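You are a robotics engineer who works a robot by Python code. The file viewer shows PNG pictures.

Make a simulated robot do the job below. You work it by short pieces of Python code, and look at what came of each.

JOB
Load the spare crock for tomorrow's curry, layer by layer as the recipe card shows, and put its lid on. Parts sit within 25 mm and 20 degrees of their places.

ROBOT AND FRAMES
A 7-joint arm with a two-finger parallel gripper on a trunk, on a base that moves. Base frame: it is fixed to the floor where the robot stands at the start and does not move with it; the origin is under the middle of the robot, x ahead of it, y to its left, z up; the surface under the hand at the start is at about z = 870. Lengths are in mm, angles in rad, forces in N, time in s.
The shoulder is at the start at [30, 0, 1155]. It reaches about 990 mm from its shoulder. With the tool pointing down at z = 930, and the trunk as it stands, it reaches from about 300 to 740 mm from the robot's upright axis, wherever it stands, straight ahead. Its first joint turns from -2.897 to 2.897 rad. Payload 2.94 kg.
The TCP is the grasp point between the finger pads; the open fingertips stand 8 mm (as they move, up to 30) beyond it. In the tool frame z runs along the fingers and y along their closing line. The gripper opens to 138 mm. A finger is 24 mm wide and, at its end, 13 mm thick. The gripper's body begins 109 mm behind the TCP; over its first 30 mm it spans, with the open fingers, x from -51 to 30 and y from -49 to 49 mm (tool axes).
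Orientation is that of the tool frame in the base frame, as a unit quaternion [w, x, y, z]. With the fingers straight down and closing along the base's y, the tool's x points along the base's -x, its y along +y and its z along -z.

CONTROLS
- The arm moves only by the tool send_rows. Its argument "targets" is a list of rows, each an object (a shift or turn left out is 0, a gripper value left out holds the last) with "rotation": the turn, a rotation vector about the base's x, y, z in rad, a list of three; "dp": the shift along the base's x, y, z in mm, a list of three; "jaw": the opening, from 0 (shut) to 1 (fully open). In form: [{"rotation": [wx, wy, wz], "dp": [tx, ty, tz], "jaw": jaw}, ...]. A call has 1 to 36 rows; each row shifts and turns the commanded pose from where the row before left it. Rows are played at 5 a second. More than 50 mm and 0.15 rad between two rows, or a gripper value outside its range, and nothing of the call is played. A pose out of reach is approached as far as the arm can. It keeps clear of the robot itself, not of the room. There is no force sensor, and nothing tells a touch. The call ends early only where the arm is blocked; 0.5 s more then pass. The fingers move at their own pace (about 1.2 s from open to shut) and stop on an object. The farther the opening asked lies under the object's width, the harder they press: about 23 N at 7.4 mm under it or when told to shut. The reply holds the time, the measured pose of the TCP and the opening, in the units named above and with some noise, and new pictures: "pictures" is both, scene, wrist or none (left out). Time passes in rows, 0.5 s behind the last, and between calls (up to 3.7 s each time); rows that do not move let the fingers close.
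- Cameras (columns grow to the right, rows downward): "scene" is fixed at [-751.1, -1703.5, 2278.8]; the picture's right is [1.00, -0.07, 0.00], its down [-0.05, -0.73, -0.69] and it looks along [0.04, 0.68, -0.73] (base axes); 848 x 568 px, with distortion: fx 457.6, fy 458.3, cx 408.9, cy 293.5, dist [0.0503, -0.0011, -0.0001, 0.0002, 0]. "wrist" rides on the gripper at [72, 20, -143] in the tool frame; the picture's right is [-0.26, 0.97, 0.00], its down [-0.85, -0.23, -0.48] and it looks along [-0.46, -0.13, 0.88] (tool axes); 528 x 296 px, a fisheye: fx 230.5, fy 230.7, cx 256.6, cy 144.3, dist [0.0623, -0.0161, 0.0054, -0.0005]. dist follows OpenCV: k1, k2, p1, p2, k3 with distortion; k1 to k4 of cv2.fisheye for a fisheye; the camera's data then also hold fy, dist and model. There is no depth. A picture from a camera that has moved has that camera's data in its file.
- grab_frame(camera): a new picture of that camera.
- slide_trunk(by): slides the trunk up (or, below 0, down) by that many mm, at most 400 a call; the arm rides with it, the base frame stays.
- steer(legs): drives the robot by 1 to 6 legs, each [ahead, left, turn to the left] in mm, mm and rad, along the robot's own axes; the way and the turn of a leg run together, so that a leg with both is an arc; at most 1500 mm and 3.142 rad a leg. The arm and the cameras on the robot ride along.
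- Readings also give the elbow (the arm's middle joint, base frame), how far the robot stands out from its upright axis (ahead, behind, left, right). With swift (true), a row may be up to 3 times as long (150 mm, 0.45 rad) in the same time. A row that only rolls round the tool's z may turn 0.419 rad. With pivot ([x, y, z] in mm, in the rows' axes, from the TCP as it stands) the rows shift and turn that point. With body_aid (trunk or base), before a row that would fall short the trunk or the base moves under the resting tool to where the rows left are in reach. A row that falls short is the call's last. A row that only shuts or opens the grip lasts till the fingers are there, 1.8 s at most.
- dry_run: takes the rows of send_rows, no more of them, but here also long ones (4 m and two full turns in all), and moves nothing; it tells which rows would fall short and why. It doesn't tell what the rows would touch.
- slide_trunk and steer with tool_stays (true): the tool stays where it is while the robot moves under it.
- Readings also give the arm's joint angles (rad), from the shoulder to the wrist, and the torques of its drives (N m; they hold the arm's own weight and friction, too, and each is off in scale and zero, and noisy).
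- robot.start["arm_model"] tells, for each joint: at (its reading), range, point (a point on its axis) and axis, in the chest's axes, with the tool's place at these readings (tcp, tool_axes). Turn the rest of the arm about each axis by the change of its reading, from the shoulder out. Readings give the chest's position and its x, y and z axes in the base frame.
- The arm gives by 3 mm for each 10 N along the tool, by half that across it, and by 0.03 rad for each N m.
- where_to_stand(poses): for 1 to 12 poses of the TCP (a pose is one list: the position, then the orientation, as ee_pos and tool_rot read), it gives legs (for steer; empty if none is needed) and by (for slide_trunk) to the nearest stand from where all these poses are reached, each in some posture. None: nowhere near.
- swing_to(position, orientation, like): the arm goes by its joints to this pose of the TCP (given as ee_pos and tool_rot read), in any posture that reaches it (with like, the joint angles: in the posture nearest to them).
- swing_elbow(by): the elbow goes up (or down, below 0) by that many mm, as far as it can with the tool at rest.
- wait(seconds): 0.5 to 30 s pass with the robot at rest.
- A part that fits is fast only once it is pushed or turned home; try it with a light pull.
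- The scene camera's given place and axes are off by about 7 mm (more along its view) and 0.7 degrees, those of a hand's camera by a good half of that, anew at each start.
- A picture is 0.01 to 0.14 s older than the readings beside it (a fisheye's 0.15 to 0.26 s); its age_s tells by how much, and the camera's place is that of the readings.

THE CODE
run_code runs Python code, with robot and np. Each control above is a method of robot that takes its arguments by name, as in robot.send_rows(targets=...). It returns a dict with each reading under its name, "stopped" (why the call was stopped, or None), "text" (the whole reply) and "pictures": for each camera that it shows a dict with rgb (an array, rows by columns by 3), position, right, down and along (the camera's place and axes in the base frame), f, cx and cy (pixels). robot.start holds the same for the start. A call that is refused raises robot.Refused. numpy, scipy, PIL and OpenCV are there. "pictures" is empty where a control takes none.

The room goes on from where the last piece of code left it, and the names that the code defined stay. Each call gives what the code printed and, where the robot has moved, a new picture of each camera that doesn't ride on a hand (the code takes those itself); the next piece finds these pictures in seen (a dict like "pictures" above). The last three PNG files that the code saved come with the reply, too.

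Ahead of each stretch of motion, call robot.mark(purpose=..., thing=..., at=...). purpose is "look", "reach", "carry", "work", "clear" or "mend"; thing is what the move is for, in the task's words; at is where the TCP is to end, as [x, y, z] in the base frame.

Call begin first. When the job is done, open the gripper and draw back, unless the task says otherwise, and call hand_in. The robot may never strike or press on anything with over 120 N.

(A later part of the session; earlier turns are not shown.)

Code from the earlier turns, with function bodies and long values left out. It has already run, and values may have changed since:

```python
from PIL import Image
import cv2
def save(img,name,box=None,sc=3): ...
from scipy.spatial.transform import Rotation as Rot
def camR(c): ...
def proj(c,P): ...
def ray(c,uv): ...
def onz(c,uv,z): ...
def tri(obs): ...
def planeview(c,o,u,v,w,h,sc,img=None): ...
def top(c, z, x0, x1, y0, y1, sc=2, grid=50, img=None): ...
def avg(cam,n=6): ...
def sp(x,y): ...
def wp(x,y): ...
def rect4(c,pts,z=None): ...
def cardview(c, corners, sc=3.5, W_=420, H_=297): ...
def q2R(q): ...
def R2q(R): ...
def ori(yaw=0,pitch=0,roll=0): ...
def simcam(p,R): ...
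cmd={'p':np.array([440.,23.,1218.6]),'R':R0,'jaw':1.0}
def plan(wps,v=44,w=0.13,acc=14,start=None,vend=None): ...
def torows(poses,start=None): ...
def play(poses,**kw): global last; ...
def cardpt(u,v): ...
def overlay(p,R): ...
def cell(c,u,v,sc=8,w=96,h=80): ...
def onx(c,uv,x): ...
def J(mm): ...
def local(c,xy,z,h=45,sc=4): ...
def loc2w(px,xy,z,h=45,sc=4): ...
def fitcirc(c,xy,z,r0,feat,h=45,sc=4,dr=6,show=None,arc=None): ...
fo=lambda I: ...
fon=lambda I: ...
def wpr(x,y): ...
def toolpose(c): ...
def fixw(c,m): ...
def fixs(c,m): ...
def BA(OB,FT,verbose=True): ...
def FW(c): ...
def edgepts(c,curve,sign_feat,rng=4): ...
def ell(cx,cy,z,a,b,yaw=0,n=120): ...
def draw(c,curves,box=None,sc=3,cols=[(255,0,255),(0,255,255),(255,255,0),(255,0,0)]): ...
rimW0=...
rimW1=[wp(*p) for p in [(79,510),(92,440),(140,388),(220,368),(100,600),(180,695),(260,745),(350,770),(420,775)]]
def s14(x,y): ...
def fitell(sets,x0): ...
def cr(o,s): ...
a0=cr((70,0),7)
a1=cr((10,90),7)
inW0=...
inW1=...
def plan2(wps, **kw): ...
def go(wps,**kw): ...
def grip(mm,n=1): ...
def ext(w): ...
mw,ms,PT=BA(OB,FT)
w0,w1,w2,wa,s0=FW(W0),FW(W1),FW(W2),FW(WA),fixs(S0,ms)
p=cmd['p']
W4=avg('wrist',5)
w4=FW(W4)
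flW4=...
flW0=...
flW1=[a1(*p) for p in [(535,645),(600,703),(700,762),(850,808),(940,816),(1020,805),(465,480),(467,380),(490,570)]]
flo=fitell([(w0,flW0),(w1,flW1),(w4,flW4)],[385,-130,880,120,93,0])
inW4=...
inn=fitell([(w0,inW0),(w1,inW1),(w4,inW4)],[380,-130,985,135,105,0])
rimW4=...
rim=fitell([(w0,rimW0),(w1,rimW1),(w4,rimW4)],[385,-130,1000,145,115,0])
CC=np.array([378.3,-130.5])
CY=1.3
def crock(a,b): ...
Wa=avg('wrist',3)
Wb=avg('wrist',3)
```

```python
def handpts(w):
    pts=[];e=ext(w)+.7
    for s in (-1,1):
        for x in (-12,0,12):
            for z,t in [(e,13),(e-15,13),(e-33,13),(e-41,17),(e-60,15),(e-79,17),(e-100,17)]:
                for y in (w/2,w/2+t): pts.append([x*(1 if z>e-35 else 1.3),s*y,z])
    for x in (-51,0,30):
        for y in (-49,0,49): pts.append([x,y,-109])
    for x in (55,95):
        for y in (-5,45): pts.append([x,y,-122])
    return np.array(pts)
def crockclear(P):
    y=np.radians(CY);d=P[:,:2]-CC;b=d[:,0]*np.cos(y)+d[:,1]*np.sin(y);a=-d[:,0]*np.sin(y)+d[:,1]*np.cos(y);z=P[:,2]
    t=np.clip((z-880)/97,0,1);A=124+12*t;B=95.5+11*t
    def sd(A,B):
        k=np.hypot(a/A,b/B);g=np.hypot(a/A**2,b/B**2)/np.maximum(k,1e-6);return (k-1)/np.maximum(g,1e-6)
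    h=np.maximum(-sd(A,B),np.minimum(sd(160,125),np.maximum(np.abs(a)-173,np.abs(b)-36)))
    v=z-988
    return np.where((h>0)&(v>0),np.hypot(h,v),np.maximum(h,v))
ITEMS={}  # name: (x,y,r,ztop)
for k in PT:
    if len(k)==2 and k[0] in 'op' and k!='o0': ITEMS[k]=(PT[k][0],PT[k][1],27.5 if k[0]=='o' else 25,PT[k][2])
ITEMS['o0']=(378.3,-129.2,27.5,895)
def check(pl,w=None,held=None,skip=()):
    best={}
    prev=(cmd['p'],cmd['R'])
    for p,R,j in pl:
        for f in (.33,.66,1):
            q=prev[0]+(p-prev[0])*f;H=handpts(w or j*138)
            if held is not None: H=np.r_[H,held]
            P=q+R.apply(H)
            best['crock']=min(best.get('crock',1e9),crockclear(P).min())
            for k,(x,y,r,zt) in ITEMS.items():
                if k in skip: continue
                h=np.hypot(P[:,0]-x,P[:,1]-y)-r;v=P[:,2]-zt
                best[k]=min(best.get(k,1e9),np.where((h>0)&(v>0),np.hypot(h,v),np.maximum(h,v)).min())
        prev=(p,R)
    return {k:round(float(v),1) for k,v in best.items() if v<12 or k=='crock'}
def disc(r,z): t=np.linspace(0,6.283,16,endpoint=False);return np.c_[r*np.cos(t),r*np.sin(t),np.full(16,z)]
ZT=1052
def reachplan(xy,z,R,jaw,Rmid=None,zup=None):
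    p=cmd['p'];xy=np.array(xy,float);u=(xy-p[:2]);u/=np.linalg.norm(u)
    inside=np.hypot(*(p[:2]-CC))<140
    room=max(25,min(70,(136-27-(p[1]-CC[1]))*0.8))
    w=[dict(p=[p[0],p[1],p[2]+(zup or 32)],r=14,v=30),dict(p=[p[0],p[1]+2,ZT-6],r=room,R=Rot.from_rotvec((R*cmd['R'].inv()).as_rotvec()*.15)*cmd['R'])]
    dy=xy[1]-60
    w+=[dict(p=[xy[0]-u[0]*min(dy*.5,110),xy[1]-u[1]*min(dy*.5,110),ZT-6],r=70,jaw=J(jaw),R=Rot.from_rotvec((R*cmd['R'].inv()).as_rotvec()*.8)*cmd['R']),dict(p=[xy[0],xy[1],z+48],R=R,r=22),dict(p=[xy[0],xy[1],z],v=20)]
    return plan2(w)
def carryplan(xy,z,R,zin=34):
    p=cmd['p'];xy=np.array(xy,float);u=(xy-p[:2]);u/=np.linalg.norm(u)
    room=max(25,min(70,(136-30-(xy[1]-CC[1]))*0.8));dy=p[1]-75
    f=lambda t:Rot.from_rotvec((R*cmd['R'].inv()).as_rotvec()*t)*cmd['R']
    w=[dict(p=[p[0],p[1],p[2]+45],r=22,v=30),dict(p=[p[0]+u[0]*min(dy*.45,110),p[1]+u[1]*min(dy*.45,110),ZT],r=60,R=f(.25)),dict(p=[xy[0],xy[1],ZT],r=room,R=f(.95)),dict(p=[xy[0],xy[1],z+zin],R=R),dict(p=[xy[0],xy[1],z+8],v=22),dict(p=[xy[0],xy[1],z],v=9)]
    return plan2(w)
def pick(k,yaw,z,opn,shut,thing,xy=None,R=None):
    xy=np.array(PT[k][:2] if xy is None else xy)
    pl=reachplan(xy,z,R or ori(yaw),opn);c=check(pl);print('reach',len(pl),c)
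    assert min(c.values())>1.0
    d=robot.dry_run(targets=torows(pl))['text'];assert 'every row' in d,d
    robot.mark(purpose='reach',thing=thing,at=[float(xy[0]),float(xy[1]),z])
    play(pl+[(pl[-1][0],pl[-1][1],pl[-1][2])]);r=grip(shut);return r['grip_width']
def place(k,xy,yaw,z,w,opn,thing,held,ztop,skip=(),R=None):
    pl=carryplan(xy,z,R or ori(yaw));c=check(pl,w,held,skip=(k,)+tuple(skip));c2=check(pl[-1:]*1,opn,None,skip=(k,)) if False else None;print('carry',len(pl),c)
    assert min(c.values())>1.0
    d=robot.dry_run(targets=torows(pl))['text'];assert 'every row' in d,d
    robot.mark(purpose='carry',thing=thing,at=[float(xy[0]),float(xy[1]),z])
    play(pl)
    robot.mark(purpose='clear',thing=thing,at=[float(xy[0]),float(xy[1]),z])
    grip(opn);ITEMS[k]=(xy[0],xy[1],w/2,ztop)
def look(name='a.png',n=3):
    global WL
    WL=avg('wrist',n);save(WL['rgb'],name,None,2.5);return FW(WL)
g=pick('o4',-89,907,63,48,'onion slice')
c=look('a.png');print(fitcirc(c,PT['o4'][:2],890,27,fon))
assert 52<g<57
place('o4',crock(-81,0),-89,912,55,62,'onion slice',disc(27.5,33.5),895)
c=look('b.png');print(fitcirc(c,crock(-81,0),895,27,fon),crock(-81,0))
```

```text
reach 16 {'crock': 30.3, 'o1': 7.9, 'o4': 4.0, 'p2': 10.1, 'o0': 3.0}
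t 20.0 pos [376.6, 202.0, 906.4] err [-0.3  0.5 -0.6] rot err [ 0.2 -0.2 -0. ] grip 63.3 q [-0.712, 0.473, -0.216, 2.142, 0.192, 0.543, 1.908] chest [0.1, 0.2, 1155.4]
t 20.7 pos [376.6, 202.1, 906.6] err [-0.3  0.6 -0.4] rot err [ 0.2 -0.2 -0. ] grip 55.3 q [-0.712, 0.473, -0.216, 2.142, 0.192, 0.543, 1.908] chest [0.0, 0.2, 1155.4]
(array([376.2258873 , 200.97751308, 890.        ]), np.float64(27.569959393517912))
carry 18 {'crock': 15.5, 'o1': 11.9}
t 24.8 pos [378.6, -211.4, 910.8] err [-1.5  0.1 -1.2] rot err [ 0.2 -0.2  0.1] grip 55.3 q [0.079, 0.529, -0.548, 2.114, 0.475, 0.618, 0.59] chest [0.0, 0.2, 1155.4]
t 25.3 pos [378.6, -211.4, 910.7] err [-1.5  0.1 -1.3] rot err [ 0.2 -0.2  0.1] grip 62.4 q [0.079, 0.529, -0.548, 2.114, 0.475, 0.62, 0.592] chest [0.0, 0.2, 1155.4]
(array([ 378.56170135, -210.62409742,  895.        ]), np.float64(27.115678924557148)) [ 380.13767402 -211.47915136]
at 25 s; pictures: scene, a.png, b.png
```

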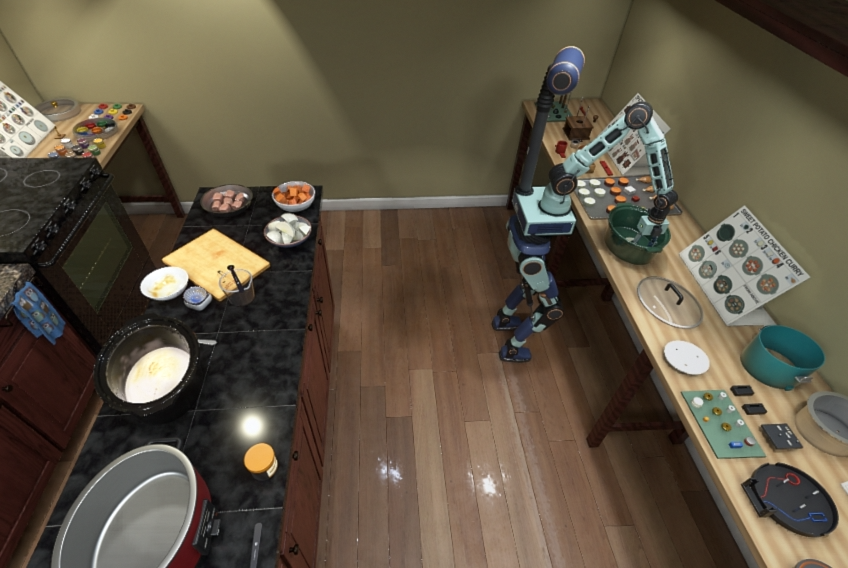

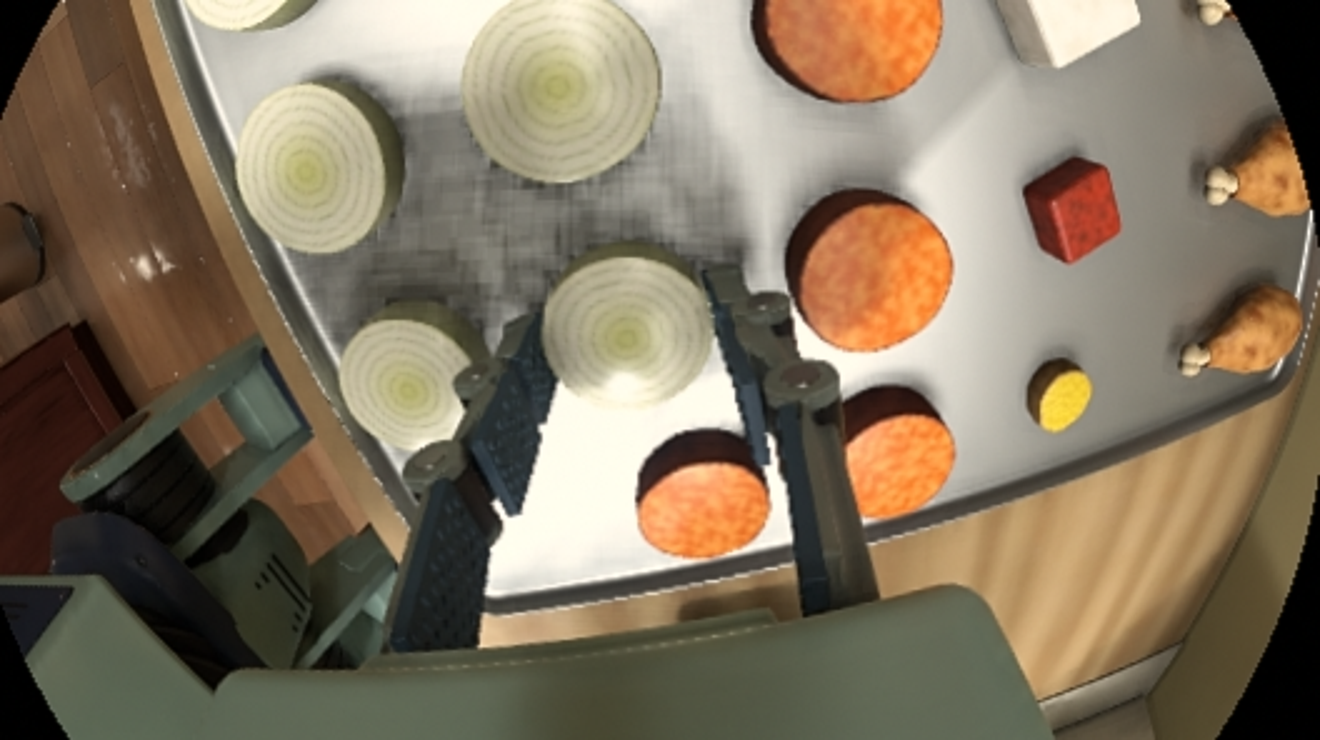

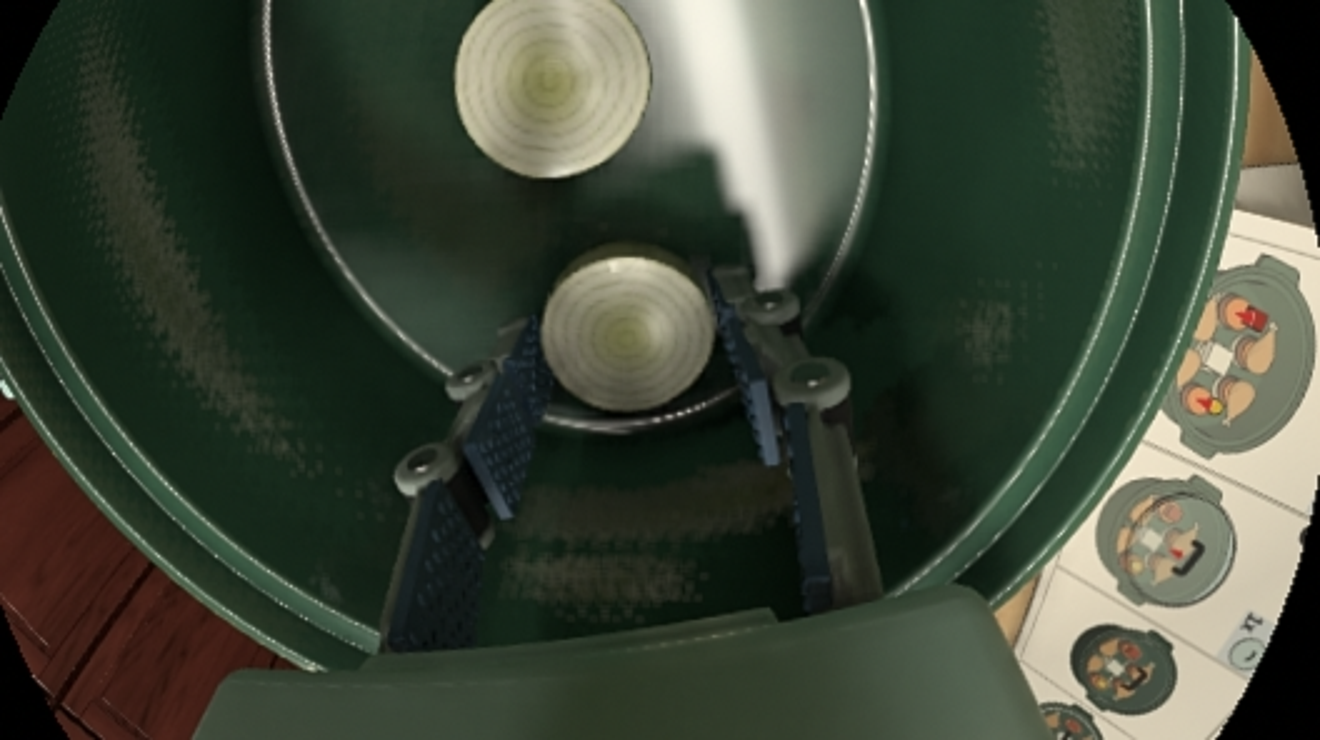

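```python
ITEMS['o4']=(378.6,-210.6,27.5,895)
g=pick('o6',-89,907,63,48,'onion slice')
c=look('a.png');Wo6=WL;print(fitcirc(c,PT['o6'][:2],890,27,fon))
assert 52<g<57
place('o6',crock(81,0),-89,912,55,62,'onion slice',disc(27.5,33.5),895)
c=look('b.png');print(fitcirc(c,crock(81,0),895,27,fon),crock(81,0))
```

```text
reach 21 {'crock': 13.9, 'o3': 9.4, 'o4': 2.0, 'o6': 4.0, 'p4': 9.5}
t 29.9 pos [378.2, 363.9, 905.7] err [-1.2  0.8 -1.3] rot err [ 0.2 -0.2  0.1] grip 62.0 q [-0.962, 0.667, -0.202, 1.763, 0.188, 0.728, 2.211] chest [0.1, 0.3, 1154.9]
t 30.7 pos [379.6, 363.0, 907.4] err [ 0.2 -0.1  0.4] rot err [ 0.2  0.  -0. ] grip 54.8 q [-0.96, 0.665, -0.202, 1.766, 0.188, 0.728, 2.211] chest [0.0, 0.2, 1154.8]
(array([378.76906055, 361.85784952, 890.        ]), np.float64(27.410158798187084))
carry 18 {'crock': 15.5}
t 34.7 pos [376.1, -48.7, 911.4] err [-0.4  0.8 -0.6] rot err [ 0.2 -0.2 -0. ] grip 54.8 q [-0.262, 0.394, -0.449, 2.309, 0.36, 0.499, 1.079] chest [0.0, 0.2, 1154.9]
t 35.2 pos [376.0, -48.7, 911.3] err [-0.5  0.8 -0.7] rot err [ 0.2 -0.2 -0. ] grip 61.6 q [-0.262, 0.396, -0.449, 2.309, 0.36, 0.499, 1.079] chest [0.0, 0.2, 1154.9]
(array([375.34165133, -49.62246217, 895.        ]), np.float64(27.158578219894466)) [376.46232598 -49.52084864]
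at 35 s; pictures: scene, a.png, b.png
```

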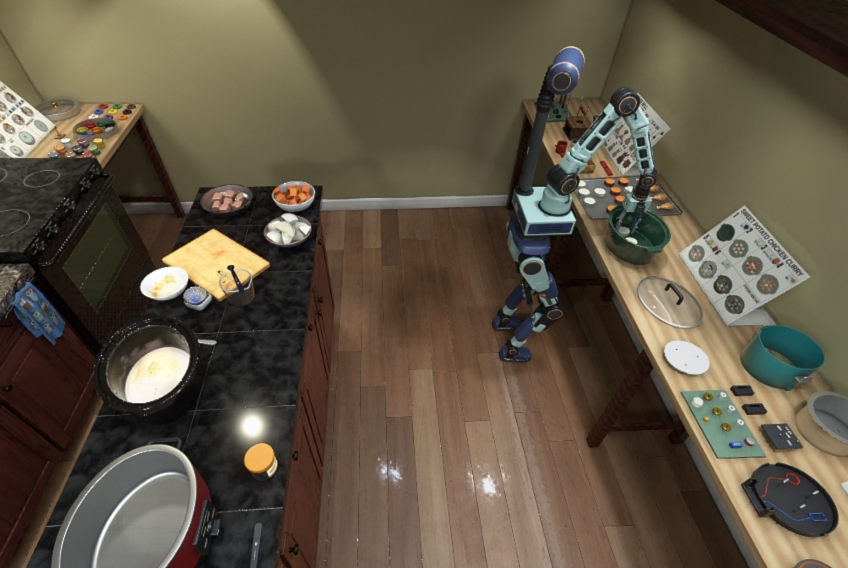

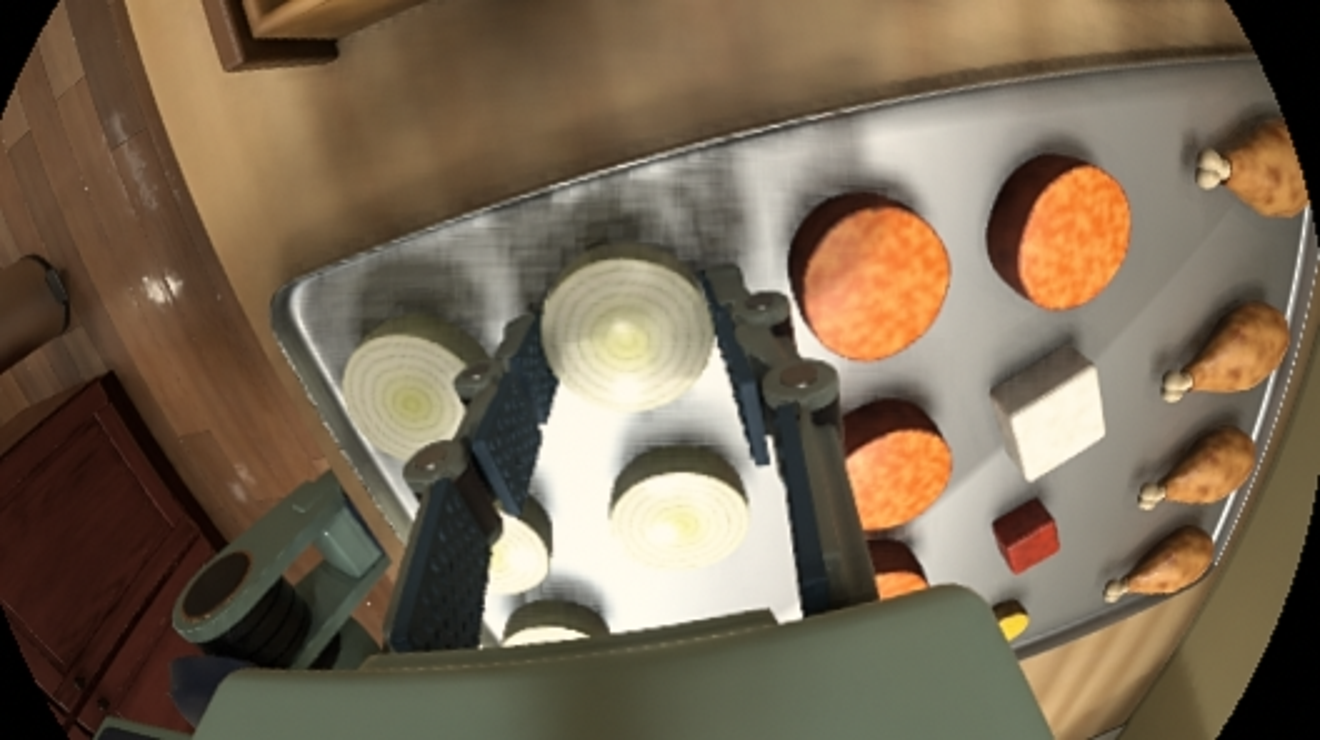

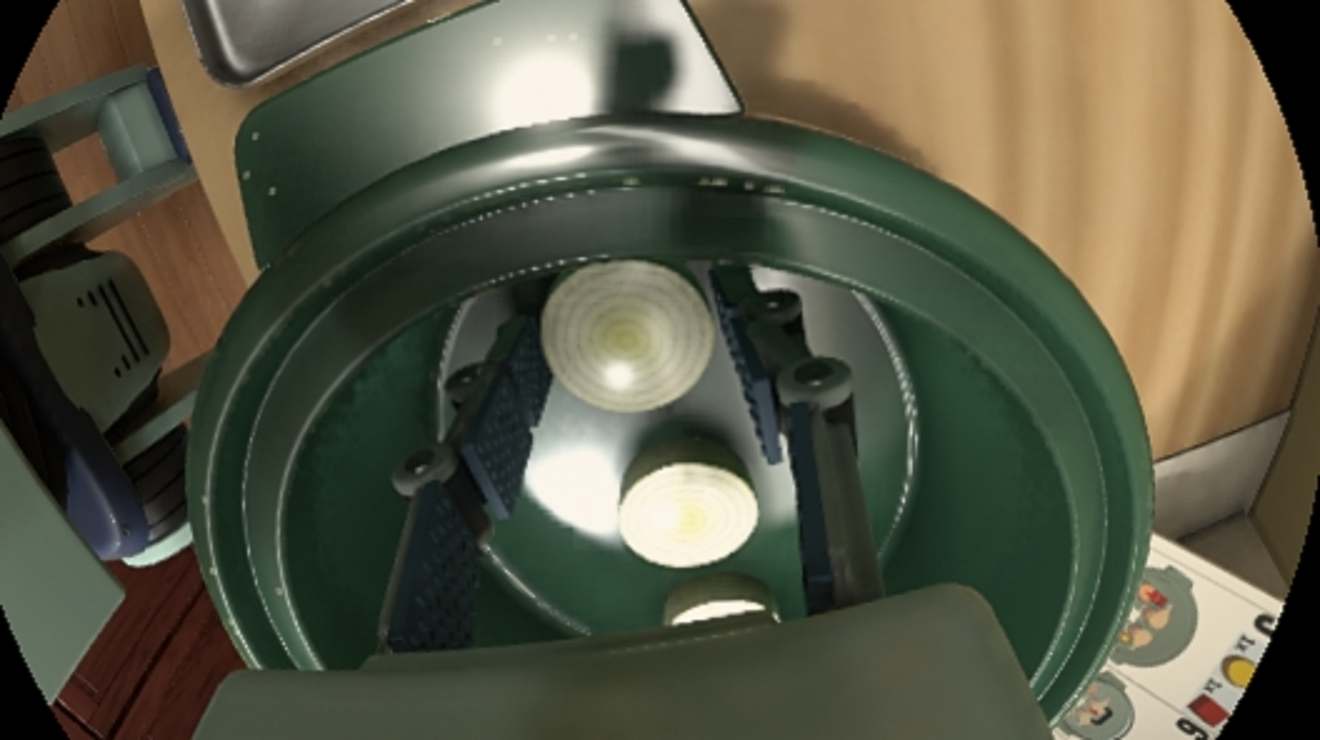

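```python
ITEMS['o6']=(375.4,-49.6,27.5,895)
def place(k,xy,yaw,z,w,opn,thing,held,ztop,skip=(),R=None):
    pl=carryplan(xy,z,R or ori(yaw));c=check(pl,w,held,skip=(k,)+tuple(skip))
    sv=dict(cmd);cmd.update(p=pl[-1][0]+[0,0,30],R=pl[-1][1]);c2=check(pl[-1:],opn,None,skip=(k,));cmd.update(sv)
    print('carry',len(pl),c,'open',c2)
    assert min(c.values())>1.0 and min(c2.values())>1.0
    d=robot.dry_run(targets=torows(pl))['text'];assert 'every row' in d,d
    robot.mark(purpose='carry',thing=thing,at=[float(xy[0]),float(xy[1]),z])
    play(pl)
    robot.mark(purpose='clear',thing=thing,at=[float(xy[0]),float(xy[1]),z])
    grip(opn);ITEMS[k]=(xy[0],xy[1],w/2,ztop)
def settle(k,c,z=895,r=27,f=fon):
    p,rr=fitcirc(c,ITEMS[k][:2],z,r,f);print(k,'at',p.round(1),'aim',np.round(ITEMS[k][:2],1),round(rr,1))
    if np.hypot(*(p[:2]-ITEMS[k][:2]))<5: ITEMS[k]=(p[0],p[1],ITEMS[k][2],ITEMS[k][3])
g=pick('o1',-8,907,62,48,'onion slice')
c=look('a.png');Wo1=WL
assert 52<g<57
place('o1',crock(39.5,-55),-10.7,912,55,62,'onion slice',disc(27.5,33.5),895)
c=look('b.png');settle('o1',c)
```

```text
reach 17 {'crock': 13.9, 'o1': 3.5, 'o2': 8.1, 'o6': 2.4}
t 39.0 pos [296.8, 202.0, 904.6] err [-0.3  1.3 -2.4] rot err [0.1 0.1 0.2] grip 61.6 q [-0.782, 0.354, -0.148, 2.354, 0.126, 0.438, 0.667] chest [0.1, 0.3, 1155.4]
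t 39.8 pos [296.7, 202.0, 905.0] err [-0.4  1.3 -2. ] rot err [ 0.1 -0.   0.2] grip 55.0 q [-0.782, 0.354, -0.148, 2.354, 0.126, 0.438, 0.665] chest [0.0, 0.2, 1155.4]
carry 16 {'crock': 6.7, 'o2': 11.6, 'o6': 6.6, 'o0': 12.0} open {'crock': 9.7, 'o6': 5.6}
t 43.3 pos [321.5, -91.3, 911.8] err [-0.9  1.  -0.2] rot err [0.  0.1 0. ] grip 55.0 q [-0.243, 0.34, -0.593, 2.442, 0.44, 0.454, -0.538] chest [0.1, 0.2, 1155.4]
t 44.2 pos [323.1, -91.6, 910.7] err [ 0.7  0.7 -1.3] rot err [0. 0. 0.] grip 62.1 q [-0.239, 0.342, -0.588, 2.442, 0.443, 0.45, -0.541] chest [-0.1, 0.2, 1155.3]
o1 at [322.3 -92.  895. ] aim [322.4 -92.3] 27.0
at 44 s; pictures: scene, a.png, b.png
```

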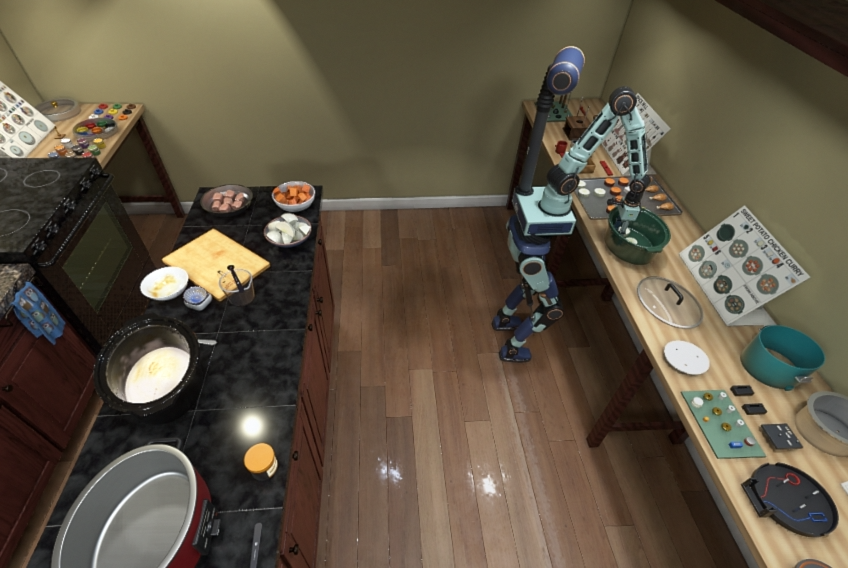

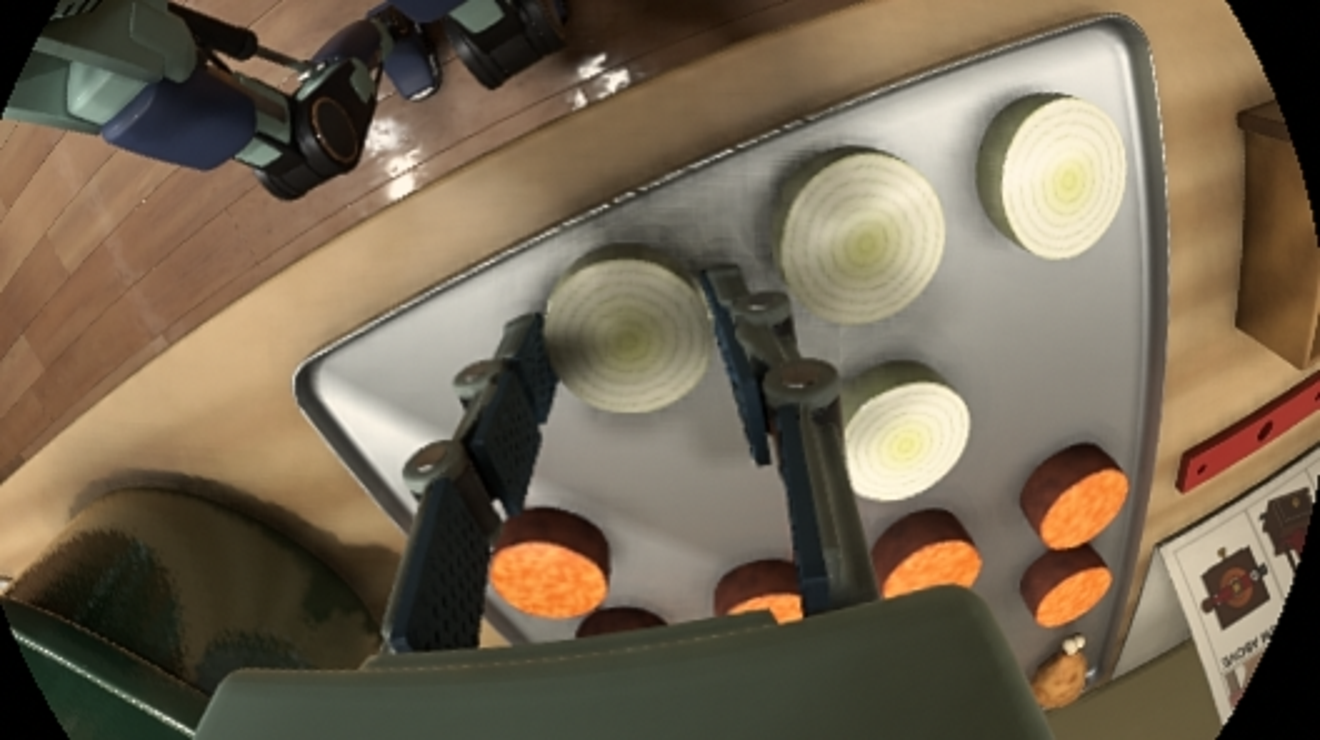

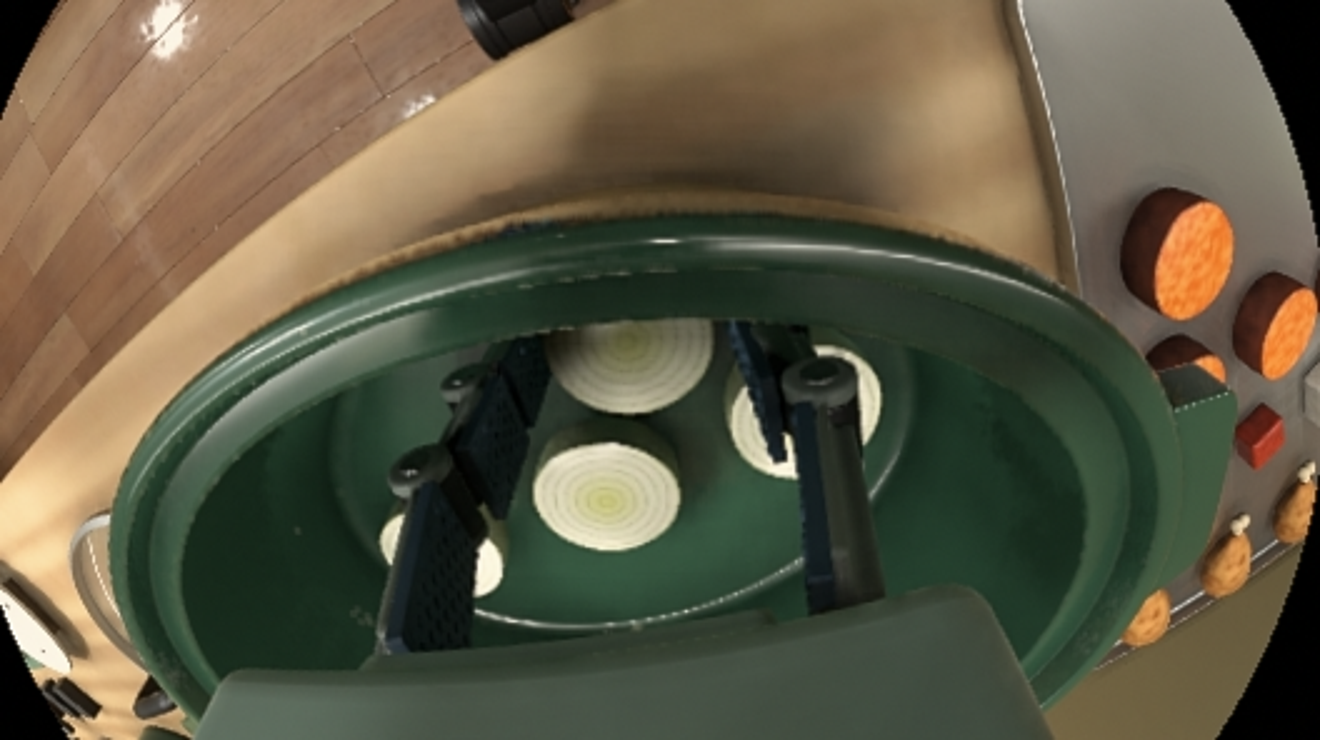

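```python
g=pick('o2',-10.7,908,62,48,'onion slice');zp=last['ee_pos'][2]
assert 52<g<57
place('o2',crock(-39.5,55),-10.7,zp+5.5,55,62,'onion slice',disc(27.5,33.5),895)
c=look('a.png');settle('o2',c)
g=pick('o5',5,908,62,48,'onion slice');zp=last['ee_pos'][2]
assert 52<g<57
place('o5',crock(39.5,55),13.3,zp+5.5,55,62,'onion slice',disc(27.5,33.5),895)
c=look('b.png');settle('o5',c)
```

```text
reach 16 {'crock': 10.1, 'o1': 3.3, 'o2': 3.5, 'o3': 3.6, 'o6': 5.6}
t 47.8 pos [296.5, 282.6, 908.7] err [1.4 1.2 0.7] rot err [0. 0. 0.] grip 62.1 q [-0.97, 0.442, -0.178, 2.182, 0.152, 0.529, 0.866] chest [0.1, 0.2, 1155.0]
t 48.7 pos [296.4, 282.5, 908.8] err [1.3 1.1 0.8] rot err [0. 0. 0.] grip 55.0 q [-0.97, 0.442, -0.176, 2.183, 0.152, 0.529, 0.866] chest [0.0, 0.2, 1155.0]
carry 19 {'crock': 6.8, 'o3': 7.1, 'o4': 9.0} open {'crock': 10.0, 'o4': 8.1}
t 52.9 pos [435.0, -166.5, 913.9] err [ 0.8  2.2 -0.4] rot err [0. 0. 0.] grip 55.0 q [-0.038, 0.576, -0.525, 2.005, 0.454, 0.675, -0.59] chest [0.1, 0.1, 1154.8]
t 53.7 pos [435.0, -166.1, 914.2] err [ 0.8  2.6 -0.1] rot err [0. 0. 0.] grip 61.9 q [-0.04, 0.576, -0.525, 2.007, 0.452, 0.675, -0.59] chest [0.0, 0.2, 1154.8]
o2 at [ 436.4 -169.7  895. ] aim [ 434.2 -168.7] 27.3
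reach 18 {'crock': 10.3, 'o2': 3.0, 'o4': 8.1, 'o5': 3.5}
t 57.7 pos [377.9, 281.0, 907.3] err [ 0.6  1.4 -0.7] rot err [0. 0. 0.] grip 61.9 q [-0.892, 0.562, -0.258, 1.976, 0.234, 0.632, 0.394] chest [0.1, 0.3, 1155.6]
t 58.4 pos [377.1, 279.8, 908.7] err [-0.2  0.2  0.7] rot err [0. 0. 0.] grip 55.1 q [-0.892, 0.56, -0.258, 1.974, 0.232, 0.635, 0.394] chest [0.0, 0.2, 1155.6]
carry 17 {'crock': 6.8, 'o2': 10.8, 'o6': 8.7, 'o0': 11.9} open {'crock': 10.0, 'o2': 7.3, 'o6': 7.7}
t 62.3 pos [432.6, -88.8, 913.7] err [ 0.2  1.  -0.5] rot err [-0.   0.1 -0.2] grip 55.1 q [-0.171, 0.511, -0.457, 2.098, 0.382, 0.614, -0.78] chest [0.0, 0.2, 1154.8]
t 62.8 pos [432.6, -88.7, 913.7] err [ 0.2  1.1 -0.5] rot err [-0.   0.1  0.1] grip 62.0 q [-0.169, 0.51, -0.454, 2.098, 0.38, 0.614, -0.785] chest [0.0, 0.2, 1154.8]
o5 at [433.1 -90.5 895. ] aim [432.4 -89.8] 27.2
at 63 s; pictures: scene, a.png, b.png
```

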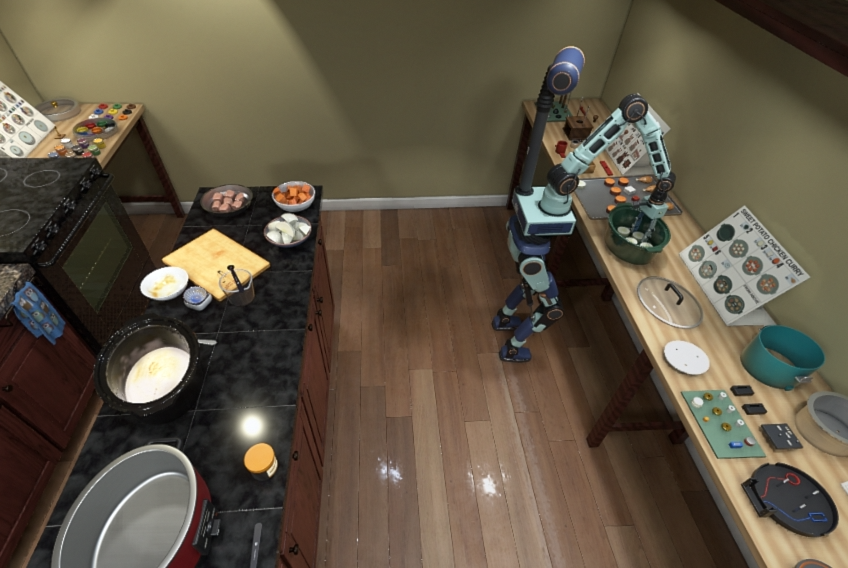

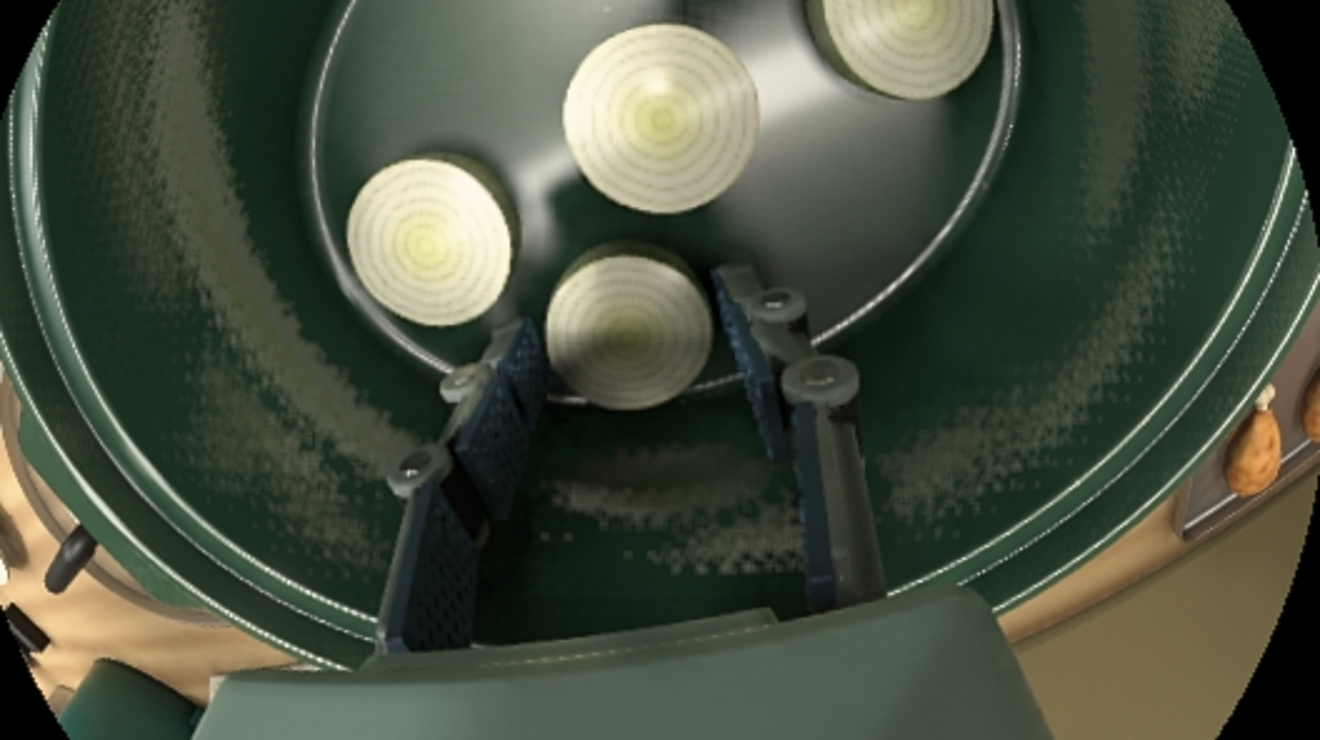

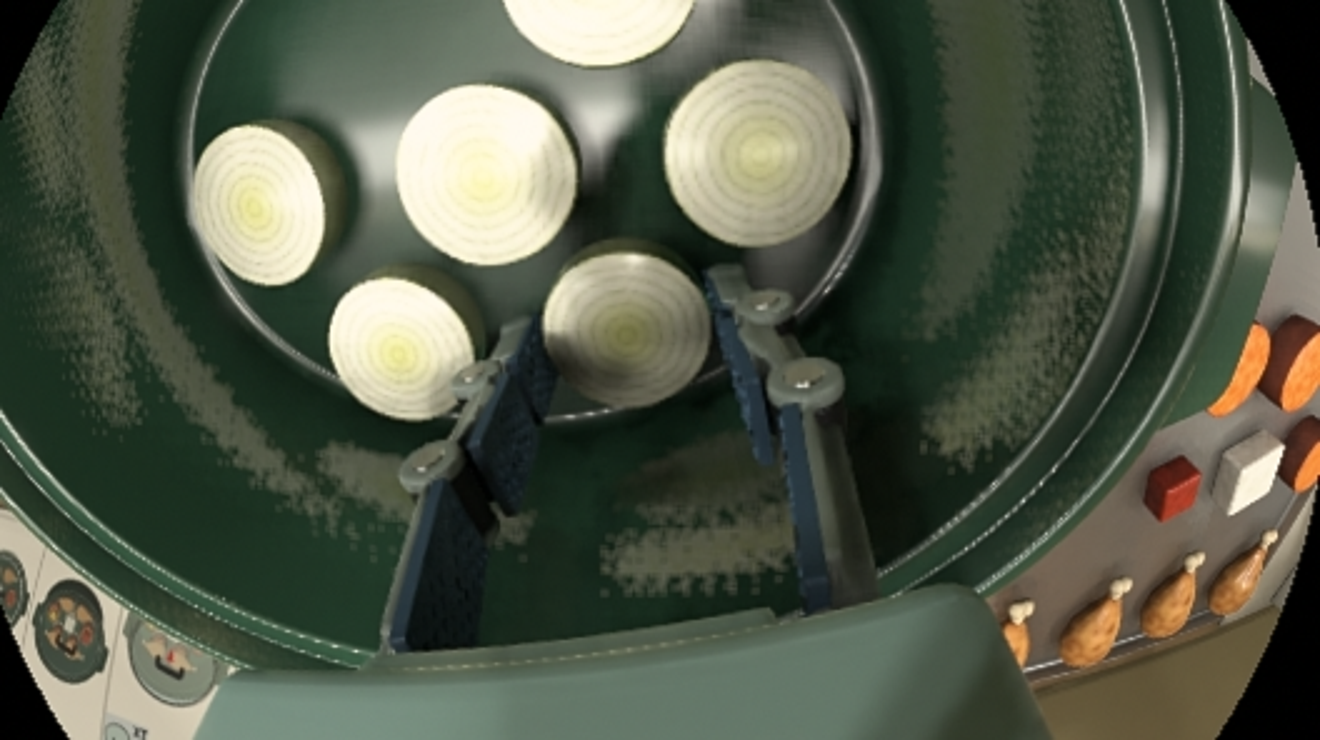

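```python
g=pick('o3',2,908.5,62,48,'onion slice',xy=[298.4,355.6]);zp=last['ee_pos'][2]
c=look('a.png');Wo3=WL
assert 52<g<57
place('o3',crock(-39.5,-55)+[0,-1],13.3,zp+5.3,55,62,'onion slice',disc(27.5,33.5),895)
c=look('b.png');settle('o3',c)
Image.fromarray(np.hstack([top(FW(Wo6),892.7,490,590,170,330,4,grid=25),top(w0,892.7,490,590,170,330,4,grid=25)])).save('c.png')
```

```text
reach 18 {'crock': 10.3, 'o2': 7.3, 'o3': 2.0, 'o5': 2.6, 'o6': 7.7}
t 66.8 pos [300.2, 354.2, 908.8] err [ 1.8 -1.4  0.3] rot err [ 0.   0.  -0.2] grip 62.0 q [-1.075, 0.55, -0.183, 1.981, 0.162, 0.627, 0.752] chest [0.1, 0.3, 1155.1]
t 67.5 pos [300.3, 354.3, 909.0] err [ 1.9 -1.3  0.5] rot err [ 0.  -0.1 -0.2] grip 55.3 q [-1.075, 0.548, -0.183, 1.981, 0.162, 0.625, 0.752] chest [0.0, 0.2, 1155.1]
carry 20 {'crock': 6.5, 'o1': 10.8, 'o4': 5.9} open {'crock': 9.3, 'o1': 7.3, 'o4': 5.1}
t 72.0 pos [322.7, -172.7, 913.6] err [-1.5 -0.5 -0.7] rot err [-0.   0.1  0.3] grip 55.3 q [-0.143, 0.445, -0.752, 2.335, 0.592, 0.555, -1.314] chest [0.0, 0.3, 1155.1]
t 72.5 pos [322.6, -173.1, 913.4] err [-1.6 -0.9 -0.9] rot err [-0.   0.1  0.3] grip 62.1 q [-0.14, 0.445, -0.752, 2.335, 0.592, 0.553, -1.316] chest [0.0, 0.2, 1155.1]
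o3 at [ 322.2 -173.4  895. ] aim [ 324.2 -172.2] 26.7
at 73 s; pictures: scene, a.png, b.png, c.png
```

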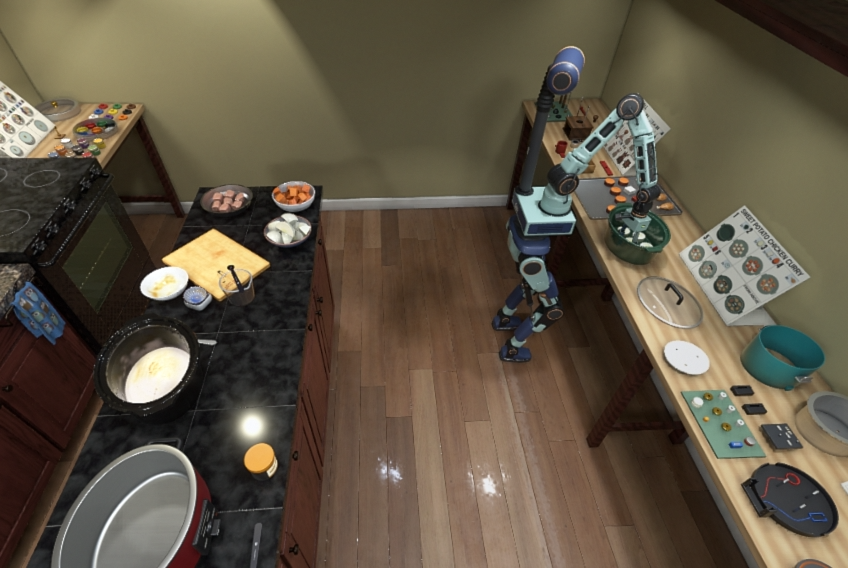

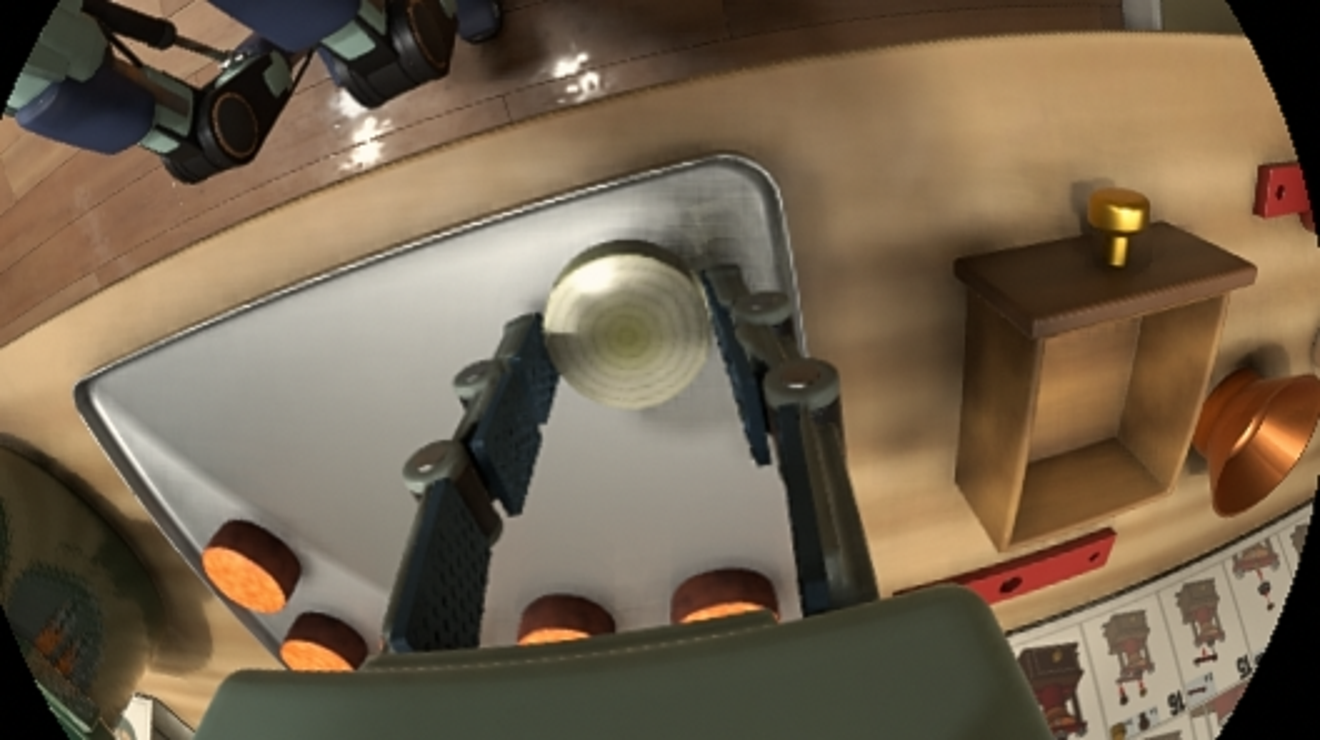

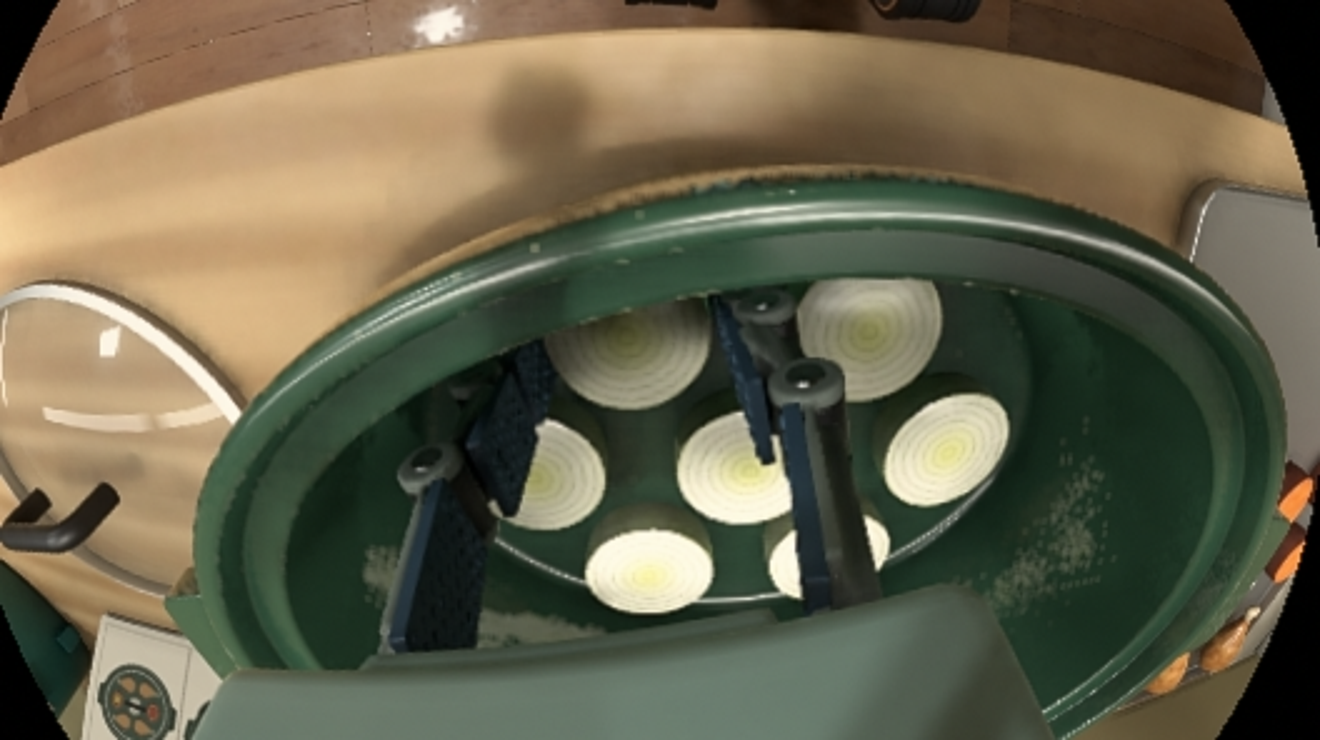

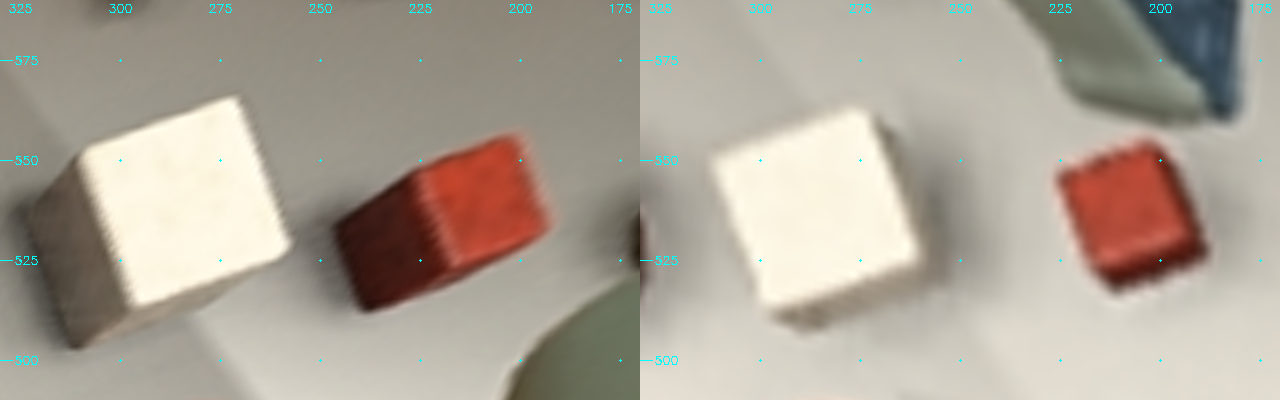

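```python
Wp3=WL
ITEMS['wh']=(537.8,285.2,20.5,894.5);ITEMS['red']=(539,208.8,17,893);ITEMS['y']=(543.4,128,14.5,883)
g=pick('wh',20,908,52,34,'white block',xy=[537.8,285.2]);zp=last['ee_pos'][2]
c=look('a.png');Wwh=WL
assert 38<g<44
sq=np.array([[x,y,34] for x in (-20.5,0,20.5) for y in (-20.5,0,20.5)])
place('wh',np.array(ITEMS['o0'][:2]),1.3,zp+5.3+16,41,58,'white block',sq,916,skip=('o0',))
ITEMS['wh']=ITEMS['wh'][:2]+(27,916)
c=look('b.png');Wwh2=WL
Image.fromarray(top(c,895,270,490,-260,0,4,grid=25)).save('c.png')
```

```text
reach 19 {'crock': 9.6, 'o1': 7.3, 'o3': 3.0, 'o4': 5.1, 'wh': 5.5}
t 76.7 pos [537.1, 285.2, 908.7] err [-0.7  0.   0.7] rot err [ 0.2  0.  -0.2] grip 52.1 q [-0.852, 0.897, -0.543, 1.422, 0.518, 0.963, -0.168] chest [0.1, -1.0, 1154.6]
t 77.8 pos [537.0, 285.2, 908.6] err [-0.8  0.   0.6] rot err [ 0.2  0.  -0.2] grip 42.2 q [-0.852, 0.897, -0.543, 1.424, 0.518, 0.963, -0.168] chest [0.1, -1.0, 1154.5]
carry 18 {'crock': 30.0, 'o1': 11.6, 'o5': 11.6} open {'crock': 64.1, 'o0': 6.9}
t 81.7 pos [378.5, -128.3, 931.9] err [0.2 0.9 2. ] rot err [-0.   0.1  0.1] grip 42.2 q [-0.312, 0.461, -0.761, 2.227, 0.538, 0.642, -0.864] chest [0.8, -0.0, 1154.3]
t 82.5 pos [376.9, -127.8, 928.4] err [-1.4  1.4 -1.5] rot err [-0.   0.2  0.1] grip 58.2 q [-0.307, 0.464, -0.756, 2.229, 0.543, 0.637, -0.869] chest [1.2, -0.1, 1154.1]
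at 83 s; pictures: scene, a.png, b.png, c.png
```

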